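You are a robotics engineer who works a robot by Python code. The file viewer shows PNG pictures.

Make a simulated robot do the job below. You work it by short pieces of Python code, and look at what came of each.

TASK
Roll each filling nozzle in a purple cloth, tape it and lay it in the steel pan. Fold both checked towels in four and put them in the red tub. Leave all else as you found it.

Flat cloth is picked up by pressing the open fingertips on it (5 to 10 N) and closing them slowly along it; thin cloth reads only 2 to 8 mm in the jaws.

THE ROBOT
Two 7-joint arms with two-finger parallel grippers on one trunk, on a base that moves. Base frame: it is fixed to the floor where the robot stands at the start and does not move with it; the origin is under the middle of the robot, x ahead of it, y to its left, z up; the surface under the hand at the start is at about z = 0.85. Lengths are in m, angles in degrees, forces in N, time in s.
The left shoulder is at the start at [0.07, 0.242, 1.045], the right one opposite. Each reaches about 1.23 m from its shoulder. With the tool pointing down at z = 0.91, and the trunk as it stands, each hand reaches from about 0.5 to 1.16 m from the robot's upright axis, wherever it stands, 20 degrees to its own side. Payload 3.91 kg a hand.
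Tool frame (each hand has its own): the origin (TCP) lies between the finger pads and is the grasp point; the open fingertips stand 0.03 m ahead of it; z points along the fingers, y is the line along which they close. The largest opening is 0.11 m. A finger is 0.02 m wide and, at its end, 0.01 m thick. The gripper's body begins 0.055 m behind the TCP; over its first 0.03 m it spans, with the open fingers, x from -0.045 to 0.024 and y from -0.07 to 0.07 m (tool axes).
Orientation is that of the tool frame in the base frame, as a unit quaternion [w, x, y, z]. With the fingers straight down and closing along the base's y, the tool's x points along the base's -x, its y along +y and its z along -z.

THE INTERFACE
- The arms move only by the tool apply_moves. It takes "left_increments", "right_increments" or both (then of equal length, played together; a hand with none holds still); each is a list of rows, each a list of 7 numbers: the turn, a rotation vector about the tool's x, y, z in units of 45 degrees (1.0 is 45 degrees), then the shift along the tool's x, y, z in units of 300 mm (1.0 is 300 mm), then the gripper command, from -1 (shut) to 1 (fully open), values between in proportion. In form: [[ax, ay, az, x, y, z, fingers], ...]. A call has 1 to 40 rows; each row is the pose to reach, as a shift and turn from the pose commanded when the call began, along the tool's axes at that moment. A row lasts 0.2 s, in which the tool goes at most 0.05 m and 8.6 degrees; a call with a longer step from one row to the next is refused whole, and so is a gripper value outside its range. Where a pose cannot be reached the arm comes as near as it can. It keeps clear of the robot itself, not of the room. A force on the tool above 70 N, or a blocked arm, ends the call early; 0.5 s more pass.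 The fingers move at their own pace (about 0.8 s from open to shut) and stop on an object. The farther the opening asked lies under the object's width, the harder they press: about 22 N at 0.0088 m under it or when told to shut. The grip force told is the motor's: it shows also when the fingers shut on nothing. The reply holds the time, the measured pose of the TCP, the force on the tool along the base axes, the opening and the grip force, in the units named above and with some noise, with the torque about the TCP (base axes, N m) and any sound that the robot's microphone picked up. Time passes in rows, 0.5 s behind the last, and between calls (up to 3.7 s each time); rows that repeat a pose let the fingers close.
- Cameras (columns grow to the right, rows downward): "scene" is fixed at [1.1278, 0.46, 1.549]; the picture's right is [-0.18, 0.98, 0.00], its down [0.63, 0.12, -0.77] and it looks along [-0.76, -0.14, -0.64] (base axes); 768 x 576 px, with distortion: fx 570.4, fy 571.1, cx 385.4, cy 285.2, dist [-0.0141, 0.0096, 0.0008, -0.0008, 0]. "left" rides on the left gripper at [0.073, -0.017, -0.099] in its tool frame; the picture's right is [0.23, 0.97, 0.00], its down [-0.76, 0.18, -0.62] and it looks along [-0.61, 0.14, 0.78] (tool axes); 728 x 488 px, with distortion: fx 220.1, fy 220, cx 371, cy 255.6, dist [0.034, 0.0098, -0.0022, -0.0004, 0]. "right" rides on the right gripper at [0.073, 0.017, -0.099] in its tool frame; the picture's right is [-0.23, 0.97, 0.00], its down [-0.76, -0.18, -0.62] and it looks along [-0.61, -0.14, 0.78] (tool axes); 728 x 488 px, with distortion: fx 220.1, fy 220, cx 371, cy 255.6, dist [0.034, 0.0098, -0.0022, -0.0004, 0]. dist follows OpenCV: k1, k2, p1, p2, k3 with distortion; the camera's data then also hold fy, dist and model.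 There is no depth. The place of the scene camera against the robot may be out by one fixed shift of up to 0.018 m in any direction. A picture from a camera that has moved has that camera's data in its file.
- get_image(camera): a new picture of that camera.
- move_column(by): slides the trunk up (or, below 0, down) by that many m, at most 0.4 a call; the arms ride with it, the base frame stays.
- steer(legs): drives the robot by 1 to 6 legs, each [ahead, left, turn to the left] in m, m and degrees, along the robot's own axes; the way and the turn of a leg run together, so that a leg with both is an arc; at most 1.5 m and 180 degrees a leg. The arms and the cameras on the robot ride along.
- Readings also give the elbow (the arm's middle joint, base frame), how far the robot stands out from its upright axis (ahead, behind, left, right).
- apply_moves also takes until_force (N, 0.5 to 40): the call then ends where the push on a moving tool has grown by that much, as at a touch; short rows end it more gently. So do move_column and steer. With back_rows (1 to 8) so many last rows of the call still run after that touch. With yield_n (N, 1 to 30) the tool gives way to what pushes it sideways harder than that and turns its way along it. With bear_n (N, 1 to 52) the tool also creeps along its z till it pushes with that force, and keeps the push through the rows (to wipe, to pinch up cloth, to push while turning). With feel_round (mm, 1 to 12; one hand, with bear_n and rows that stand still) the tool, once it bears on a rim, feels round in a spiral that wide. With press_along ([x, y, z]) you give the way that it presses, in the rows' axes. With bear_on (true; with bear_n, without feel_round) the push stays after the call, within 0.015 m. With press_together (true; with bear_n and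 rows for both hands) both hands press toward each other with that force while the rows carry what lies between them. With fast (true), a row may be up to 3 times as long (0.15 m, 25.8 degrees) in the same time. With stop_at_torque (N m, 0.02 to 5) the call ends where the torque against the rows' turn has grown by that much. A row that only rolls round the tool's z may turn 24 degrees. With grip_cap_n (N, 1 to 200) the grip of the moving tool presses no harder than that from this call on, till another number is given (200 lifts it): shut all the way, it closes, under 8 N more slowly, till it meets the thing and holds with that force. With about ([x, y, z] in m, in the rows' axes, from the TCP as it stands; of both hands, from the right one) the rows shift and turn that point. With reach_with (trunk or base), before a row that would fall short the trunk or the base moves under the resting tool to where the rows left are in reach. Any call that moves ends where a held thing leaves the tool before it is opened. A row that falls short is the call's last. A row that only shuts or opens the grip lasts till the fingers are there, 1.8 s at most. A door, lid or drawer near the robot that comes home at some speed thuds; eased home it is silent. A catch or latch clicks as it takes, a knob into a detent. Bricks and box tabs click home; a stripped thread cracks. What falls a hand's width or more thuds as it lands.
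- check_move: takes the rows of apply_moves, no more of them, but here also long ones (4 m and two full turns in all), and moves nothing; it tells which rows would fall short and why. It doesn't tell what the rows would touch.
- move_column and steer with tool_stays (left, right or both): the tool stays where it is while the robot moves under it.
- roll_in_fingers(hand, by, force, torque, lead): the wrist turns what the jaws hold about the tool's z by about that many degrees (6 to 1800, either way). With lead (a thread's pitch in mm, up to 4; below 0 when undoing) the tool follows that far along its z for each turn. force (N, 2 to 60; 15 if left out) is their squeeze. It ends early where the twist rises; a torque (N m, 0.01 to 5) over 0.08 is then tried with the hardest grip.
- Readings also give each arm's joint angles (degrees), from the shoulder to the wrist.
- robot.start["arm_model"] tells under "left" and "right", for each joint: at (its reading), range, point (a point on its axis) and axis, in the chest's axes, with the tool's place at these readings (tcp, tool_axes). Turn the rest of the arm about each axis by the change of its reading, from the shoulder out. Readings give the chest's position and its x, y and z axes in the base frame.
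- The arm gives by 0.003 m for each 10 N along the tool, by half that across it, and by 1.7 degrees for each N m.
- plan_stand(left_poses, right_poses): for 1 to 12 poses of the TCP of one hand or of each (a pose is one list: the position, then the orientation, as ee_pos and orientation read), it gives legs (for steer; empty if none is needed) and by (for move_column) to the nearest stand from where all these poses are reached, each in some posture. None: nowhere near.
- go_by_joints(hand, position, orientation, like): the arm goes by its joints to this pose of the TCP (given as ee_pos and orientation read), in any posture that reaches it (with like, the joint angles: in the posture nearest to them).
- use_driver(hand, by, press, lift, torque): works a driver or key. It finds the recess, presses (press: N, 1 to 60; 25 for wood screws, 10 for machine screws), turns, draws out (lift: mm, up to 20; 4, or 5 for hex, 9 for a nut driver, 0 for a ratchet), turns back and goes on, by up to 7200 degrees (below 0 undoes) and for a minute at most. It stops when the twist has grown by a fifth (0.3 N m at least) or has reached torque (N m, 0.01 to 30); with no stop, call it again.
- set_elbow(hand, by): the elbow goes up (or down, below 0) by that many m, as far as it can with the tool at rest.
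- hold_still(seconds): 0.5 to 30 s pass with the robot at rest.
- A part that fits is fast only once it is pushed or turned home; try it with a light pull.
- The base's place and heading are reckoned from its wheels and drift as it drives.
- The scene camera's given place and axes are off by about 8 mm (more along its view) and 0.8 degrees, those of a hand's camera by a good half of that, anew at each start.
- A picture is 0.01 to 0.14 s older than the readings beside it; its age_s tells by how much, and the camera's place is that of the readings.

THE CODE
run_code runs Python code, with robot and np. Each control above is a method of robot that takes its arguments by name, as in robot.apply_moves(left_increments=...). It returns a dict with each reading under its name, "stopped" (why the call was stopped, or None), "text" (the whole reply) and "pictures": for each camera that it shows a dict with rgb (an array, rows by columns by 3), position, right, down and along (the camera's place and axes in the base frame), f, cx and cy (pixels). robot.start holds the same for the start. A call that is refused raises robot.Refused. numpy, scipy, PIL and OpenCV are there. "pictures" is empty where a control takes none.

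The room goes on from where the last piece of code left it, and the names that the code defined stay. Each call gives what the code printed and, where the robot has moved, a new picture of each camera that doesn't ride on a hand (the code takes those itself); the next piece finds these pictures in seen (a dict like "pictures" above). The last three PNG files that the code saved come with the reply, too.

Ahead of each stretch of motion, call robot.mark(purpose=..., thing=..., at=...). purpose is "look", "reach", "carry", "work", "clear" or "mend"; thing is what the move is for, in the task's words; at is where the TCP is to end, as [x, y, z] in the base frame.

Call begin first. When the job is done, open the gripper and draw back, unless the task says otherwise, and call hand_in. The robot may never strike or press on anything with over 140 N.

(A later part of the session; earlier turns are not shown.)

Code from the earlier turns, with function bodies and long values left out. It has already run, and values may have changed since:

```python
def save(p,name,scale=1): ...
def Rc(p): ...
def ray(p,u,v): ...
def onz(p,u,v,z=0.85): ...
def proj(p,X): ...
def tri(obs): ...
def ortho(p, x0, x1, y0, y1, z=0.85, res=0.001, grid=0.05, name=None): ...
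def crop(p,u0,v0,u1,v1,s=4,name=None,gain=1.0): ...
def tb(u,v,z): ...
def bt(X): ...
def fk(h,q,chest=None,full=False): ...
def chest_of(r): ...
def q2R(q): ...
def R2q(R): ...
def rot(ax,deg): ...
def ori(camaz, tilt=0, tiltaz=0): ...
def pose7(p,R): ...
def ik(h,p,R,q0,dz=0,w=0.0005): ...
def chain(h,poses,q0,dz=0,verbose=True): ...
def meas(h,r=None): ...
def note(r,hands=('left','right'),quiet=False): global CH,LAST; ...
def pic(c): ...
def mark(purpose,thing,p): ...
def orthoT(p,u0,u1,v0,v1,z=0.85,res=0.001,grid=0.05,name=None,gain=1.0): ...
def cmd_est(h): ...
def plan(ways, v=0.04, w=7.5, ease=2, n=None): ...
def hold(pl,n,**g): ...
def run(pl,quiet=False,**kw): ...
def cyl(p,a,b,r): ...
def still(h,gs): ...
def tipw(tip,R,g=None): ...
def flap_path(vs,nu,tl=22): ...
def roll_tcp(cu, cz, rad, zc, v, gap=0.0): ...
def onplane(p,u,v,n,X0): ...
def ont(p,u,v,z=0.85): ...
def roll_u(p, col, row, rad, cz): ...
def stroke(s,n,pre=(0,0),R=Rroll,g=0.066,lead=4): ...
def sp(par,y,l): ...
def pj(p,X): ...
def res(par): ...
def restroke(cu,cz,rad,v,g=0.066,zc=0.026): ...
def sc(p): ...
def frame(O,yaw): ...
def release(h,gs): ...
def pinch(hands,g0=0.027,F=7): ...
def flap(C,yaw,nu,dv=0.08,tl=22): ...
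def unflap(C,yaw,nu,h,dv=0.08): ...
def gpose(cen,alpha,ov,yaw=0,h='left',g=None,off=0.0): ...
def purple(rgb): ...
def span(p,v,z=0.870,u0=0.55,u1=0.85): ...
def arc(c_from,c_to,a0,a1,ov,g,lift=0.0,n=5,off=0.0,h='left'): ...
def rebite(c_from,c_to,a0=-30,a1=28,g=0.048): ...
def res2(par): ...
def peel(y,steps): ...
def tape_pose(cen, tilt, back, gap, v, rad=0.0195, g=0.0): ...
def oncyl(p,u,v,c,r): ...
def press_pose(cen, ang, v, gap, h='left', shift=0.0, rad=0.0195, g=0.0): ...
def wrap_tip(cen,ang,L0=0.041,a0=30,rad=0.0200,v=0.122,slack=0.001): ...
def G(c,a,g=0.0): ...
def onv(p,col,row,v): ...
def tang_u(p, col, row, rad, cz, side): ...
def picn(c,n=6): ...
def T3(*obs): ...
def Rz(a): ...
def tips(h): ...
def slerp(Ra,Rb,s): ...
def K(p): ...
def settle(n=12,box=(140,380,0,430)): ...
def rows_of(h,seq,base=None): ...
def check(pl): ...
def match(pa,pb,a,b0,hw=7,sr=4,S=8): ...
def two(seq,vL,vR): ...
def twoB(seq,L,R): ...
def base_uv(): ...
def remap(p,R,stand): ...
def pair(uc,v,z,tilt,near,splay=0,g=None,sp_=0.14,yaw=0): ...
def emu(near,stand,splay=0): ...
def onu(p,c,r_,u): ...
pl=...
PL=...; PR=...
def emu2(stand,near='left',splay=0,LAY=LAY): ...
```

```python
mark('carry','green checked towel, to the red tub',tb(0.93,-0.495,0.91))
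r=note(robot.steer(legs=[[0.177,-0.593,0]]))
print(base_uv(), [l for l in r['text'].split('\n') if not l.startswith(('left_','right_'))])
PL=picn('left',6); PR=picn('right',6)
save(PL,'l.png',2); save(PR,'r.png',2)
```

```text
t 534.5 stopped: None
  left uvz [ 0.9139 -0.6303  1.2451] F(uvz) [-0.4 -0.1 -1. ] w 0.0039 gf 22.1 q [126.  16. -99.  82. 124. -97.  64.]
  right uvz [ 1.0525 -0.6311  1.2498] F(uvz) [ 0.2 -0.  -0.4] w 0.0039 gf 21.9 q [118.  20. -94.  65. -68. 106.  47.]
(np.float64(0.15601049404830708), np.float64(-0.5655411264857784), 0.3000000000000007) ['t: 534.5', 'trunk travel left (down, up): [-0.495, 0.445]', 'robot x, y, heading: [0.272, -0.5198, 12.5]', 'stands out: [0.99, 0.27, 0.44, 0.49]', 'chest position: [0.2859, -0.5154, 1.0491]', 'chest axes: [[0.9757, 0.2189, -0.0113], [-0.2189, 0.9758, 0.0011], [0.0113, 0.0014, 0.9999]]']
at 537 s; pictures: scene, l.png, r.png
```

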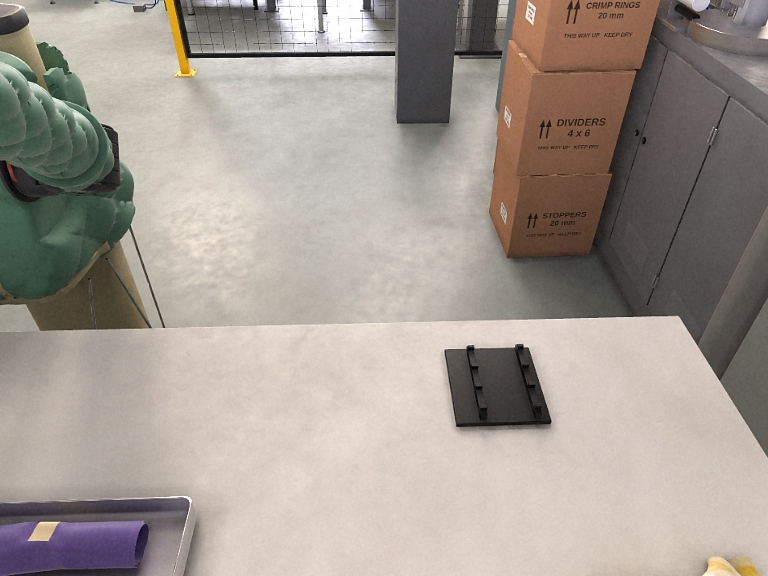

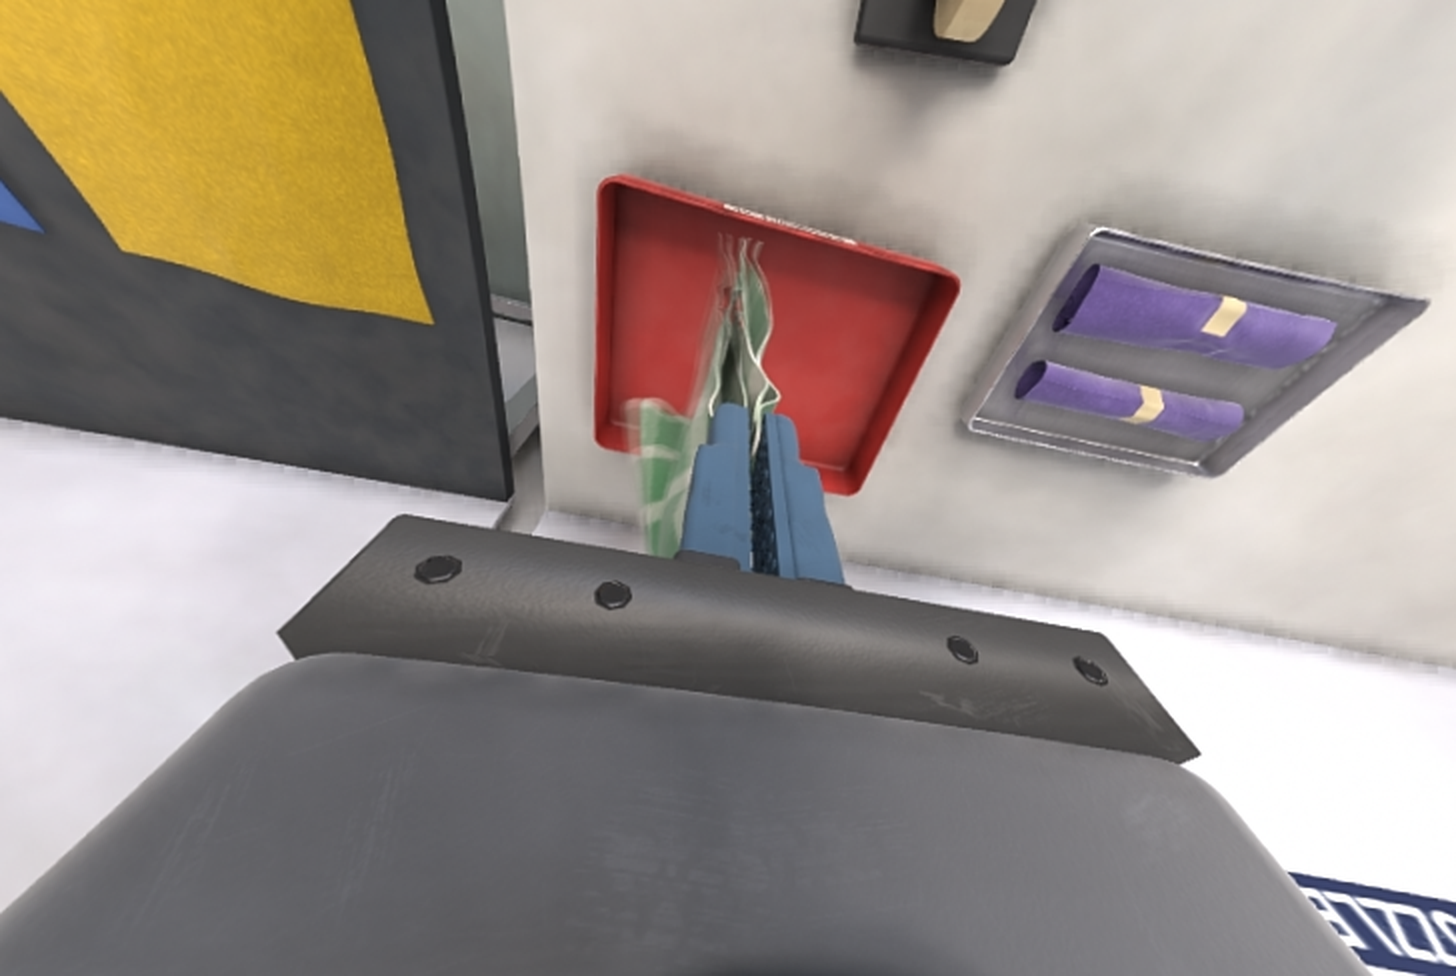

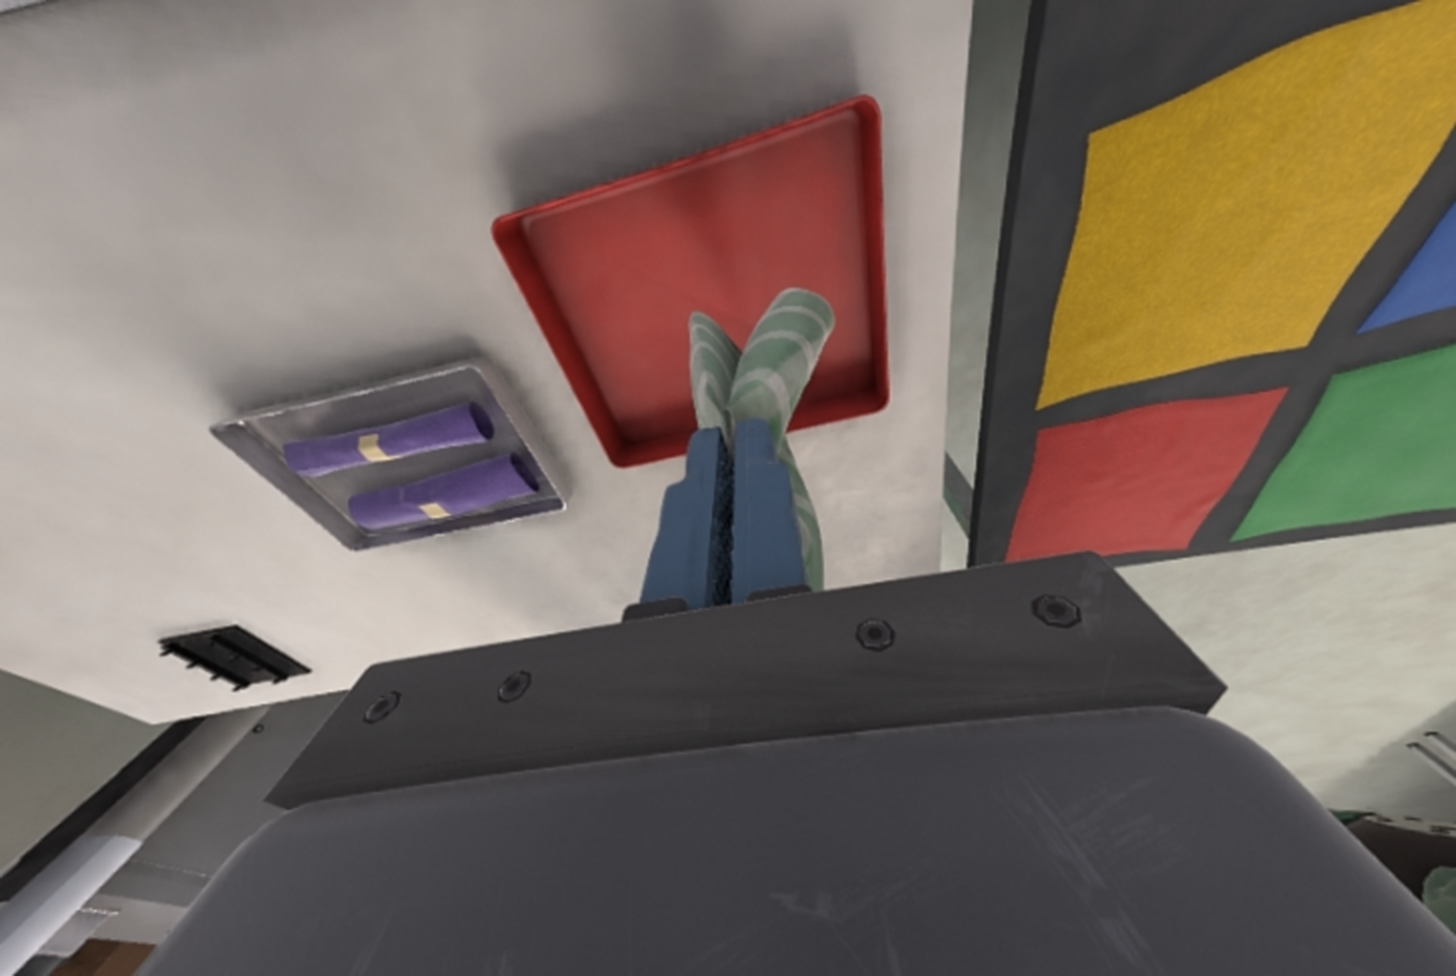

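```python
PL=picn('left',6); PR=picn('right',6)
crop(PL,285,75,495,260,6,'l.png',1.2); crop(PR,235,35,455,245,6,'r.png',1.4)
for nm,a,b in [('near right',(302,90),(443.5,203)),('near left',(478.5,138),(309,233)),('far right',(298,221),(438,50)),('far left',(427,246),(247,111))]:
    print(nm,T3((PL,*a),(PR,*b)))
```

```text
near right (array([ 0.8839, -0.7518,  0.894 ]), [0.0021, 0.0021])
near left (array([ 0.88  , -0.4374,  0.8971]), [0.0011, 0.0011])
far right (array([ 1.1304, -0.7512,  0.8913]), [0.0011, 0.0011])
far left (array([ 1.1277, -0.4318,  0.893 ]), [0.001, 0.001])
at 537 s; pictures: l.png, r.png
```

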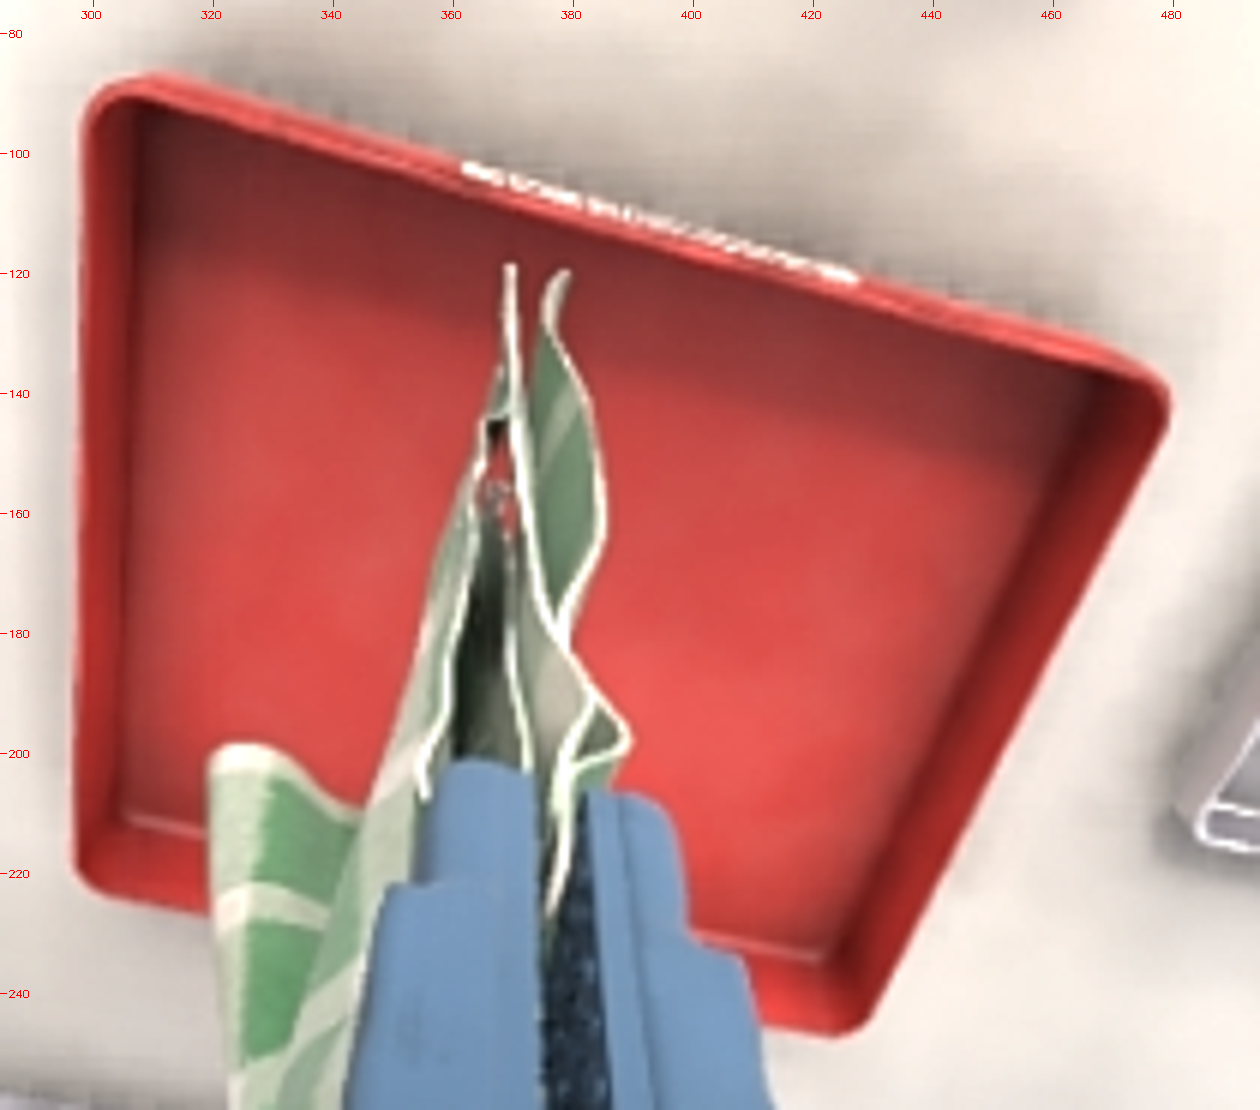

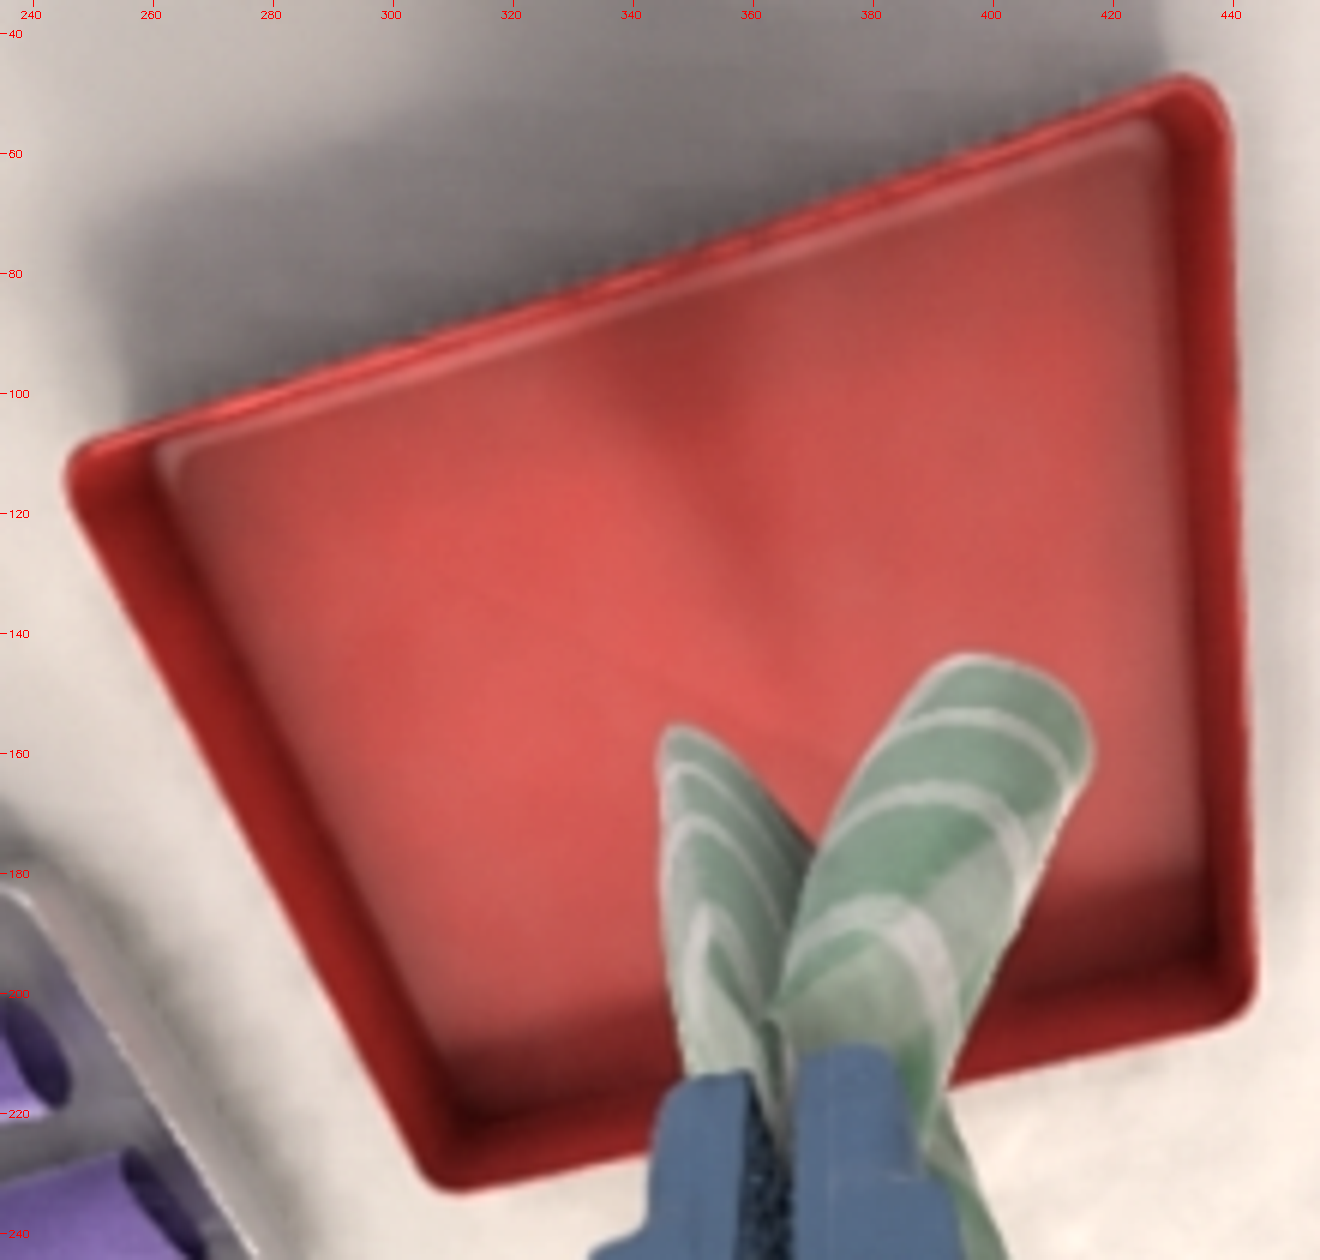

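```python
for z in (0.985,1.0):
    print(z,'R',[np.round(ont(PR,*c,z),3) for c in [(416,160),(397,143.5),(347,155.5),(370,176)]],'L',[np.round(ont(PL,*c,z),3) for c in [(369.5,118),(378.5,119.5),(367.5,136),(320,201),(326,198.5),(343,210)]])
print(T3((PL,324,198.5),(PR,404,145)),T3((PL,320,201),(PR,416,160)))
print(tips('left'),tips('right'))
def trial(LAY,splay=0,uc=1.004):
    w={'left':[],'right':[]}
    for x in LAY:
        for h,y in pair(uc,x[0],x[1],x[2],'left',splay,x[3] if len(x)>3 else 0.0,sp_=0.138).items():
            w[h].append((y[0]+(np.array([0,0,0.0025]) if h=='right' else np.array([0,0,-0.0025])),y[1],y[2]))
    return w
for v0 in (-0.72,-0.75,-0.78):
    check(plan(trial([(v0,1.16,0),(v0,1.115,0),(-0.66,1.06,8)])))
```

```text
0.985 R [array([ 1.015, -0.693,  0.985]), array([ 1.044, -0.667,  0.985]), array([ 1.045, -0.59 ,  0.985]), array([ 1.007, -0.617,  0.985])] L [array([ 0.883, -0.638,  0.985]), array([ 0.882, -0.625,  0.985]), array([ 0.905, -0.636,  0.985]), array([ 1.021, -0.694,  0.985]), array([ 1.014, -0.685,  0.985]), array([ 1.029, -0.653,  0.985])]
1.0 R [array([ 1.019, -0.691,  1.   ]), array([ 1.048, -0.667,  1.   ]), array([ 1.049, -0.593,  1.   ]), array([ 1.012, -0.619,  1.   ])] L [array([ 0.881, -0.638,  1.   ]), array([ 0.88 , -0.626,  1.   ]), array([ 0.902, -0.636,  1.   ]), array([ 1.013, -0.692,  1.   ]), array([ 1.007, -0.683,  1.   ]), array([ 1.021, -0.653,  1.   ])]
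(array([ 1.0314, -0.6861,  0.9509]), [0.0059, 0.0059]) (array([ 1.017 , -0.6925,  0.9926]), [0.0008, 0.0008])
[ 0.9139 -0.6303  1.2151] [ 1.0526 -0.631   1.2198]
9 rows; every row is in reach
10 rows; every row is in reach
11 rows; every row is in reach
at 537 s; pictures: scene
```

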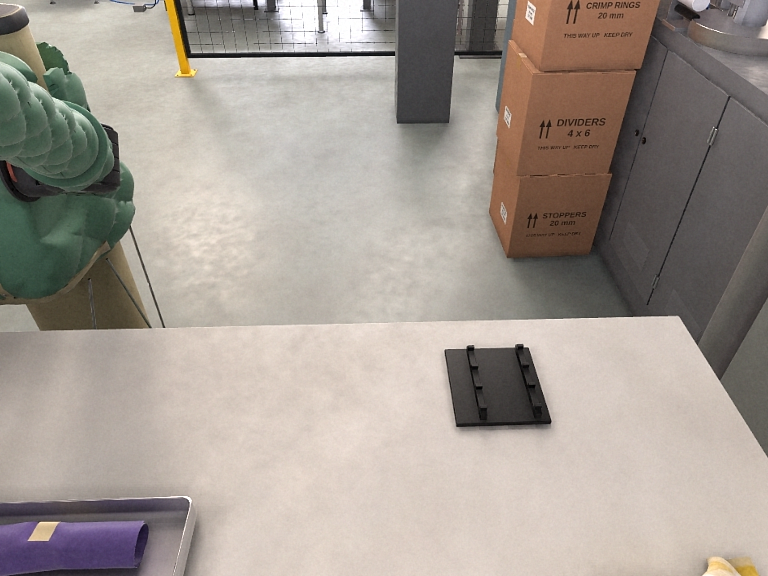

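```python
def trial(LAY,splay=0,uc=1.004,dz=0.005):
    w={'left':[],'right':[]}
    for x in LAY:
        k=x[4] if len(x)>4 else 1
        for h,y in pair(uc,x[0],x[1],x[2],'left',splay,x[3] if len(x)>3 else 0.0,sp_=0.138).items():
            w[h].append((y[0]+np.array([0,0,dz*k if h=='right' else -dz*k]),y[1],y[2]))
    return w
L1=[(-0.75,1.195,0),(-0.805,1.15,0),(-0.80,1.107,0),(-0.735,1.10,5),(-0.66,1.075,12),(-0.595,1.025,18)]
L2=[(-0.54,0.955,24),(-0.508,0.905,28),(-0.50,0.888,30,0.0,0.5)]
ok=check(plan(trial(L1+L2,uc=1.008),v=0.025))
if ok:
    r=run(plan(trial(L1,uc=1.008),v=[0.028,0.02,0.016,0.018,0.02,0.02]))
    PL=picn('left',4); PR=picn('right',4)
    save(PL,'l.png',2); save(PR,'r.png',2)
```

```text
29 rows; left hand would fall short: row 7, 8, 9, 10, 11 (row 7: the arm would meet the other arm; short by 0.014 m and 0.0 degrees; another posture of the arm reaches the last pose; with reach_with the robot looks for a place from which the rows are in reach)
at 537 s; pictures: scene
```

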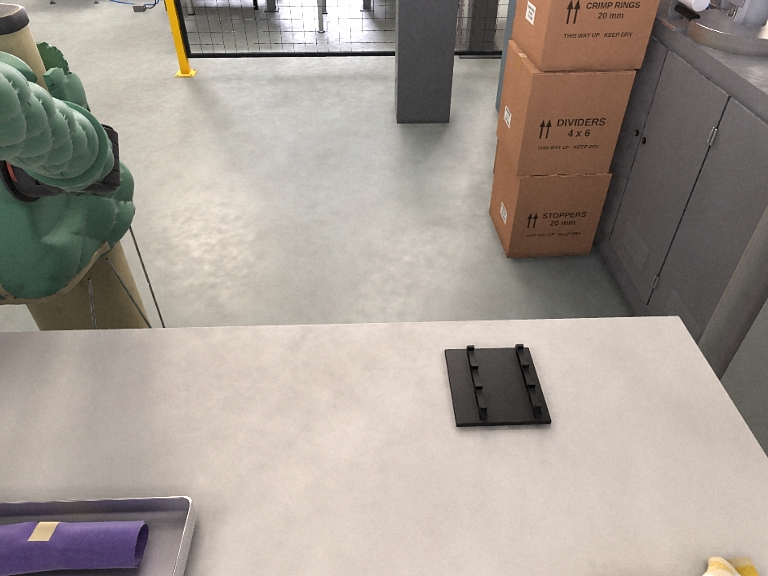

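```python
L1=[(-0.75,1.195,8),(-0.805,1.15,14),(-0.80,1.107,14),(-0.735,1.10,14),(-0.66,1.075,16),(-0.595,1.025,20)]
ok=check(plan(trial(L1+L2,uc=1.008),v=0.025))
if ok:
    r=run(plan(trial(L1,uc=1.008),v=[0.028,0.02,0.016,0.018,0.02,0.02]))
    PL=picn('left',4); PR=picn('right',4)
    save(PL,'l.png',2); save(PR,'r.png',2)
```

```text
28 rows; left hand would fall short: row 6, 7, 8, 9 (row 6: the arm would meet the other arm; short by 0.015 m and 1.0 degrees; another posture of the arm reaches the last pose; with reach_with the robot looks for a place from which the rows are in reach)
at 537 s; pictures: scene
```

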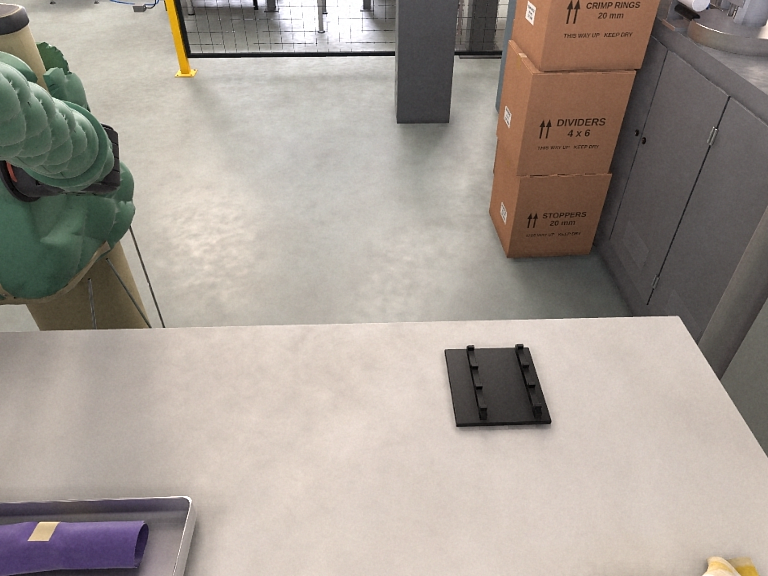

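```python
for t0,spl in [(0,3),(5,4),(0,5)]:
    L1=[(-0.75,1.195,0),(-0.805,1.15,t0),(-0.80,1.107,t0),(-0.735,1.10,6),(-0.66,1.075,12),(-0.595,1.025,18)]
    print(t0,spl); check(plan(trial(L1+L2,splay=spl,uc=1.008),v=0.025))
```

```text
0 3
29 rows; every row is in reach
5 4
28 rows; every row is in reach
0 5
29 rows; every row is in reach
at 537 s; pictures: scene
```

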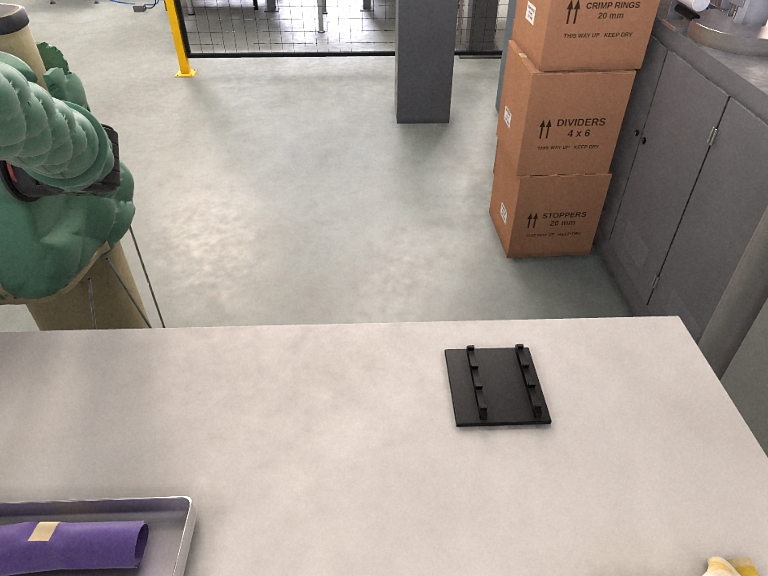

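```python
wall=[ont(PL,*c,0.85) for c in [(600,318),(450,286),(280,256)]]; print(np.round(wall,3))
L1=[(-0.75,1.195,0),(-0.805,1.15,0),(-0.80,1.107,0),(-0.735,1.10,6),(-0.66,1.075,12),(-0.595,1.025,18)]
if min(w[0] for w in wall)>1.22:
    r=run(plan(trial(L1,splay=3,uc=1.008),v=[0.028,0.02,0.016,0.018,0.02,0.02]))
    PL=picn('left',4); PR=picn('right',4)
    save(PL,'l.png',2); save(PR,'r.png',2)
```

```text
[[ 1.314  0.292  0.85 ]
 [ 1.287 -0.28   0.85 ]
 [ 1.286 -0.809  0.85 ]]
t 542.9 stopped: None
  left uvz [ 0.9374 -0.585   1.0489] F(uvz) [-0.8 -0.7 -0.8] w 0.0039 gf 22.5 q [ 113.   29. -100.   97.  114.  -71.   66.]
  right uvz [ 1.0777 -0.5857  1.0588] F(uvz) [-0.1  0.1  0.1] w 0.0039 gf 22.1 q [ 113.   13. -107.   67.  -75.  104.   50.]
   ["left joints allow a turn about the tool's z of: [240.0, -140.0]", "right joints allow a turn about the tool's z of: [130.0, -220.0]"]
at 543 s; pictures: scene, l.png, r.png
```

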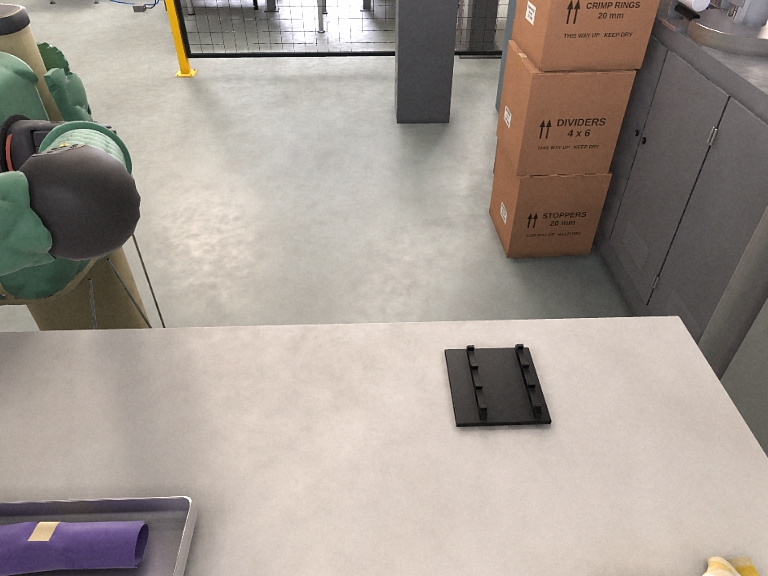

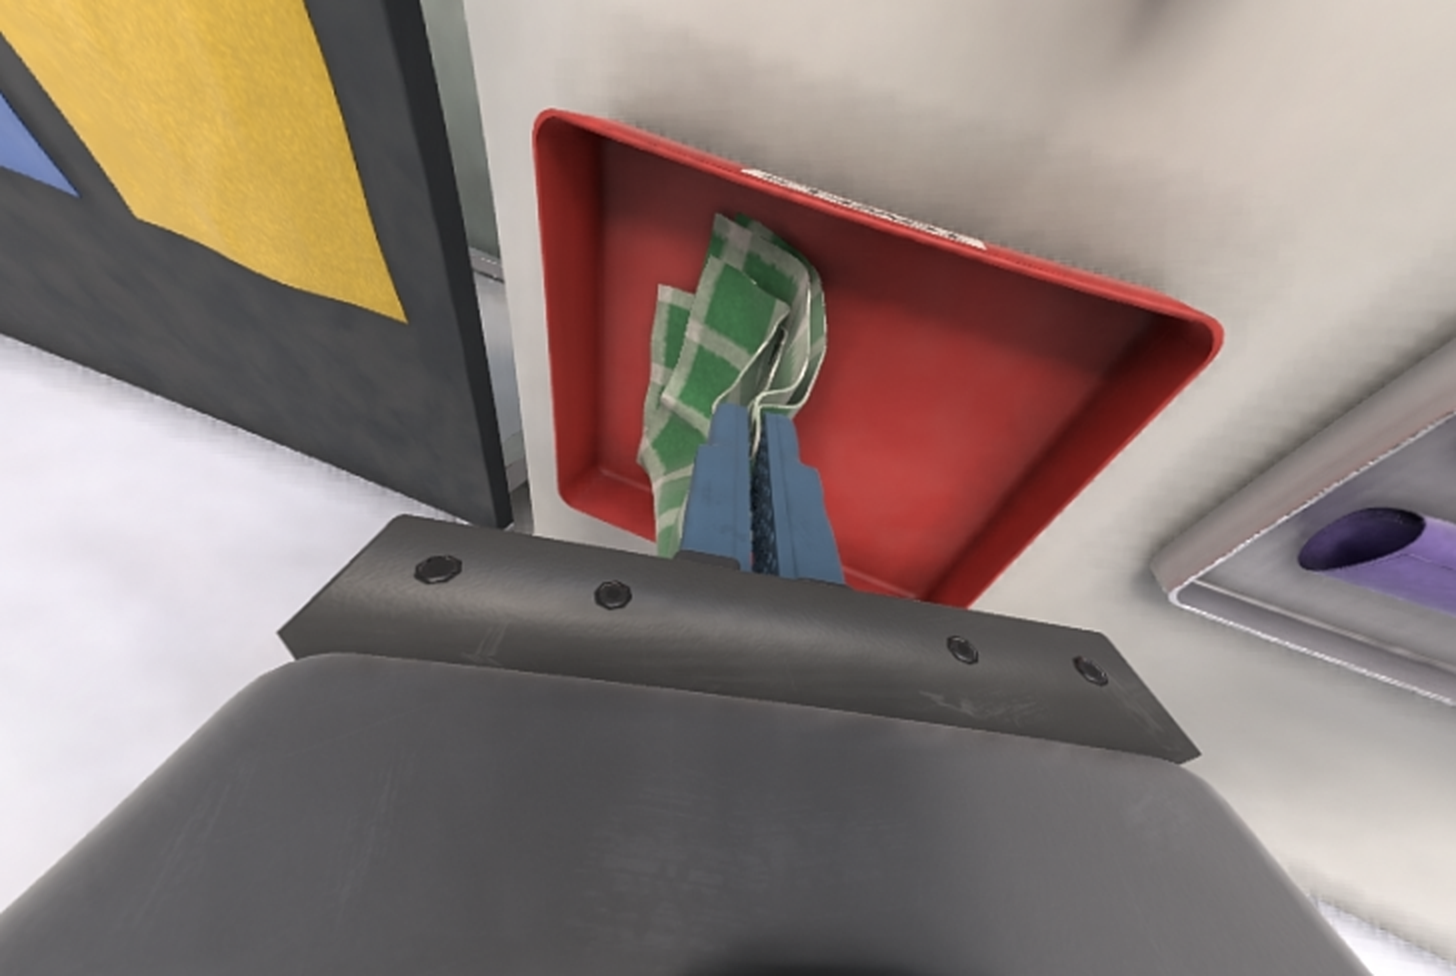

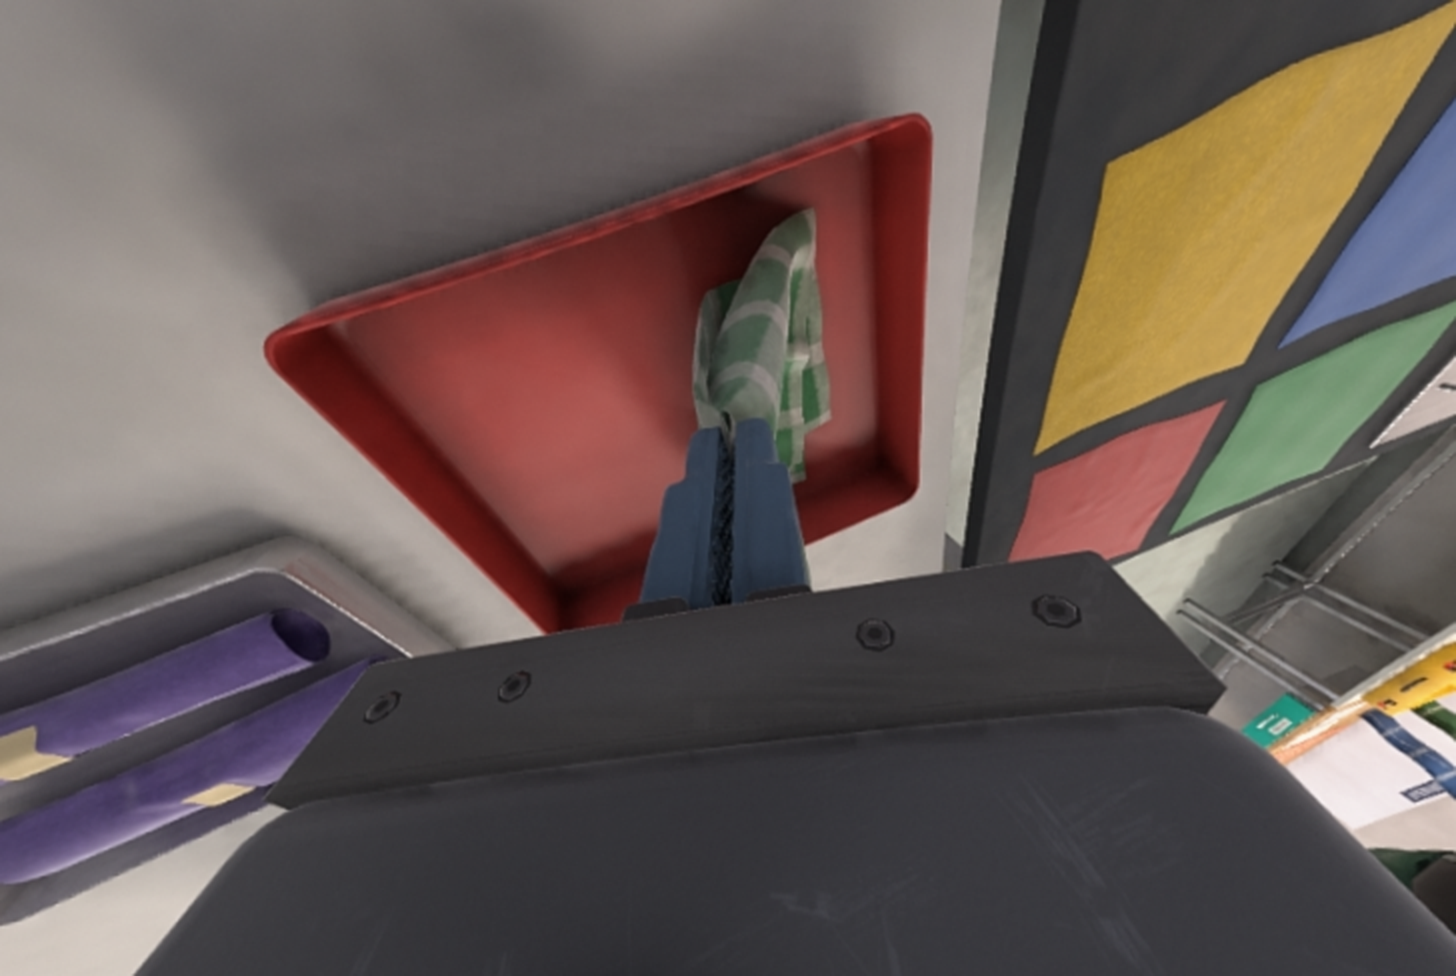

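```python
PL=picn('left',8); PR=picn('right',8)
crop(PL,305,95,425,285,7,'l.png',1.3); crop(PR,330,95,430,255,8,'r.png',1.8)
print('L',[np.round(ont(PL,*c,0.857),3) for c in [(357,107),(370,107),(329,143),(322,200),(319,228)]])
print('R',[np.round(ont(PR,*c,0.857),3) for c in [(405,105),(415,210),(402,240),(353,146)]])
for nm,a,b in [('near right',(269,58),(458,248)),('far right',(281,249),(464,59))]: print(nm,T3((PL,*a),(PR,*b)))
```

```text
L [array([ 0.904, -0.674,  0.857]), array([ 0.899, -0.659,  0.857]), array([ 0.951, -0.704,  0.857]), array([ 1.035, -0.707,  0.857]), array([ 1.089, -0.708,  0.857])]
R [array([ 1.104, -0.704,  0.857]), array([ 0.959, -0.703,  0.857]), array([ 0.909, -0.673,  0.857]), array([ 1.081, -0.63 ,  0.857])]
near right (array([ 0.8842, -0.7526,  0.9027]), [0.0016, 0.0016])
far right (array([ 1.13  , -0.754 ,  0.8972]), [0.0007, 0.0007])
at 543 s; pictures: l.png, r.png
```

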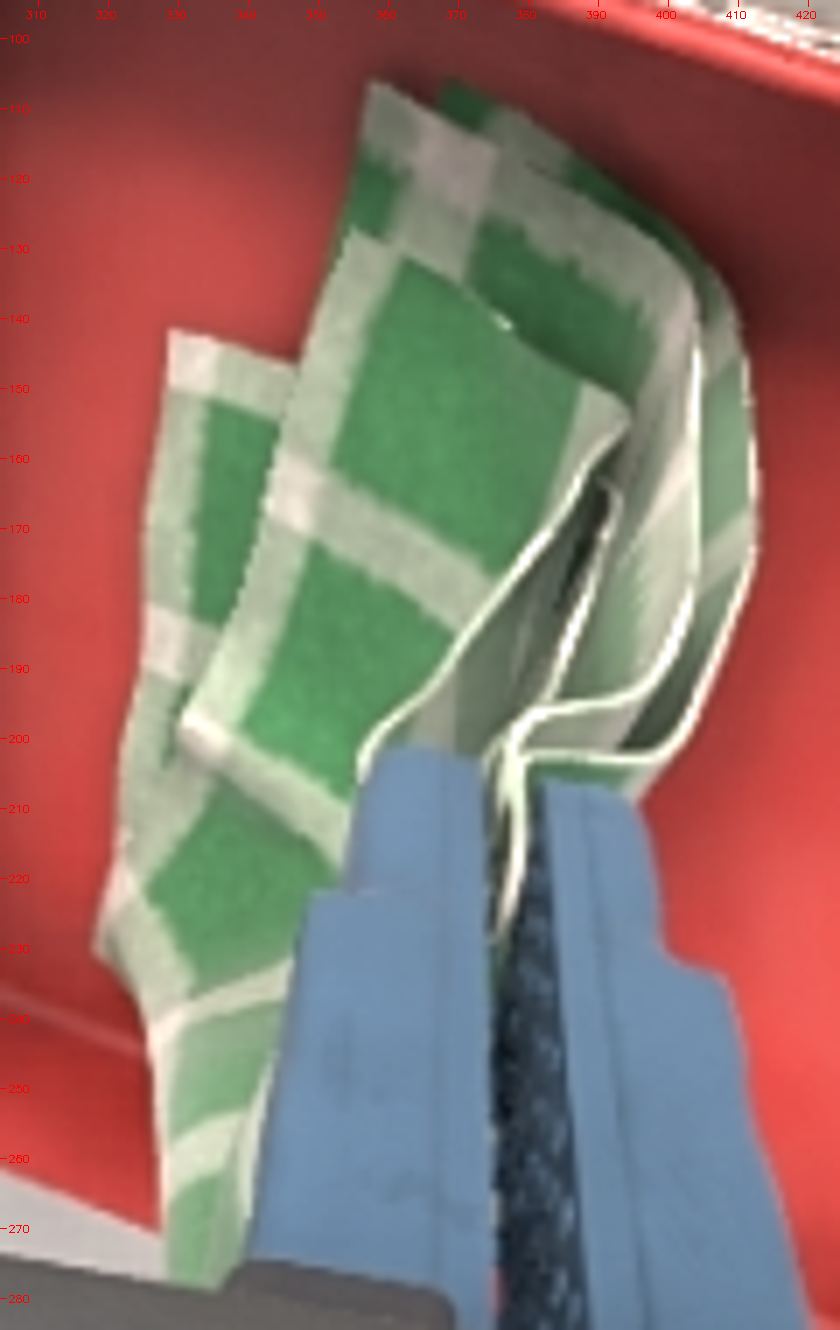

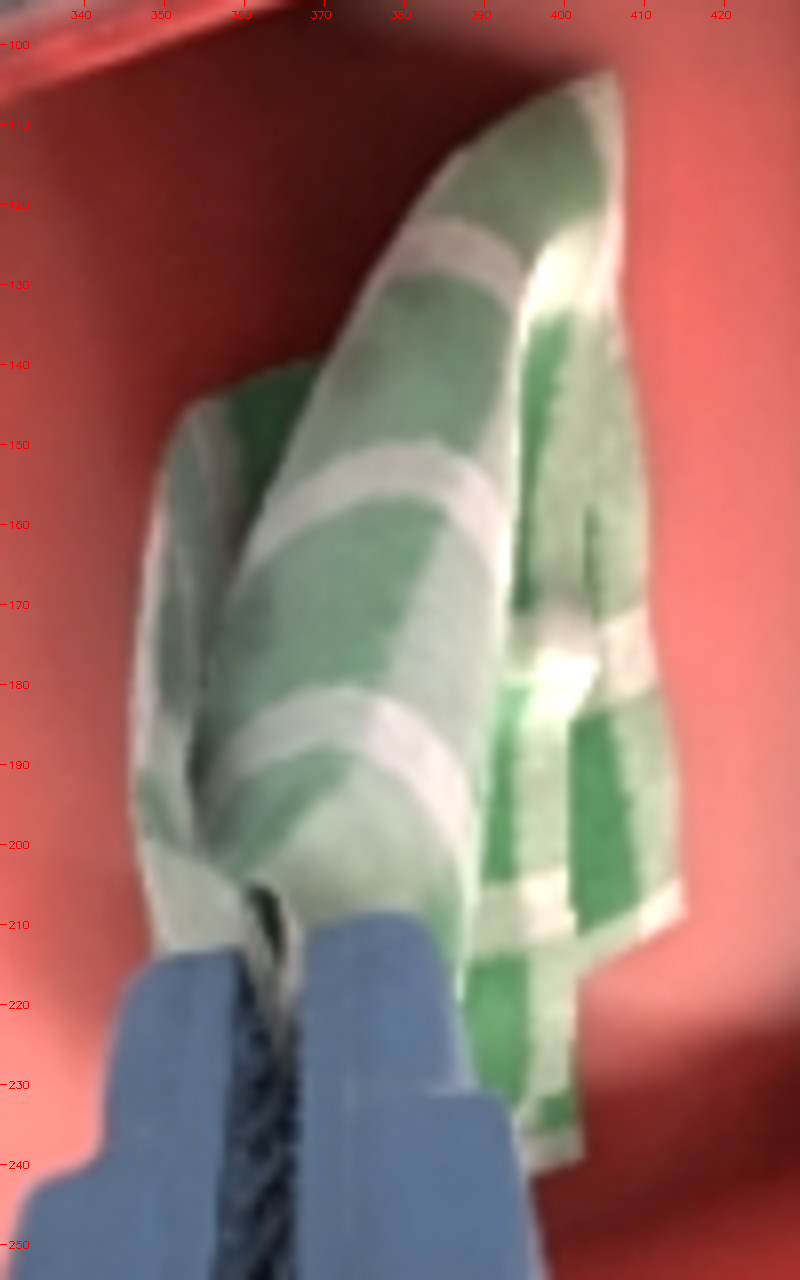

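```python
mark('mend','green checked towel, lay it anew',tb(0.94,-0.79,1.19))
r=run(plan(trial([(-0.64,1.09,10),(-0.70,1.15,4),(-0.79,1.165,0)],splay=3,uc=1.008),v=[0.022,0.022,0.02]))
for i in range(8): pic('scene')
PL=picn('left',6); PR=picn('right',6)
crop(PL,300,95,430,285,7,'l.png',1.1); crop(PR,320,110,440,260,8,'r.png',1.6)
```

```text
t 547.1 stopped: None
  left uvz [ 0.9358 -0.7892  1.1909] F(uvz) [-0.3  0.3 -0.9] w 0.0039 gf 22.3 q [123.   2. -99.  70. 120. -92.  67.]
  right uvz [ 1.0783 -0.7898  1.2   ] F(uvz) [-0.2  0.1 -0.3] w 0.0039 gf 22.1 q [118.  30. -99.  66. -69. 106.  37.]
   ["left joints allow a turn about the tool's z of: [200.0, -50.0]", "right joints allow a turn about the tool's z of: [140.0, -210.0]"]
at 549 s; pictures: scene, l.png, r.png
```

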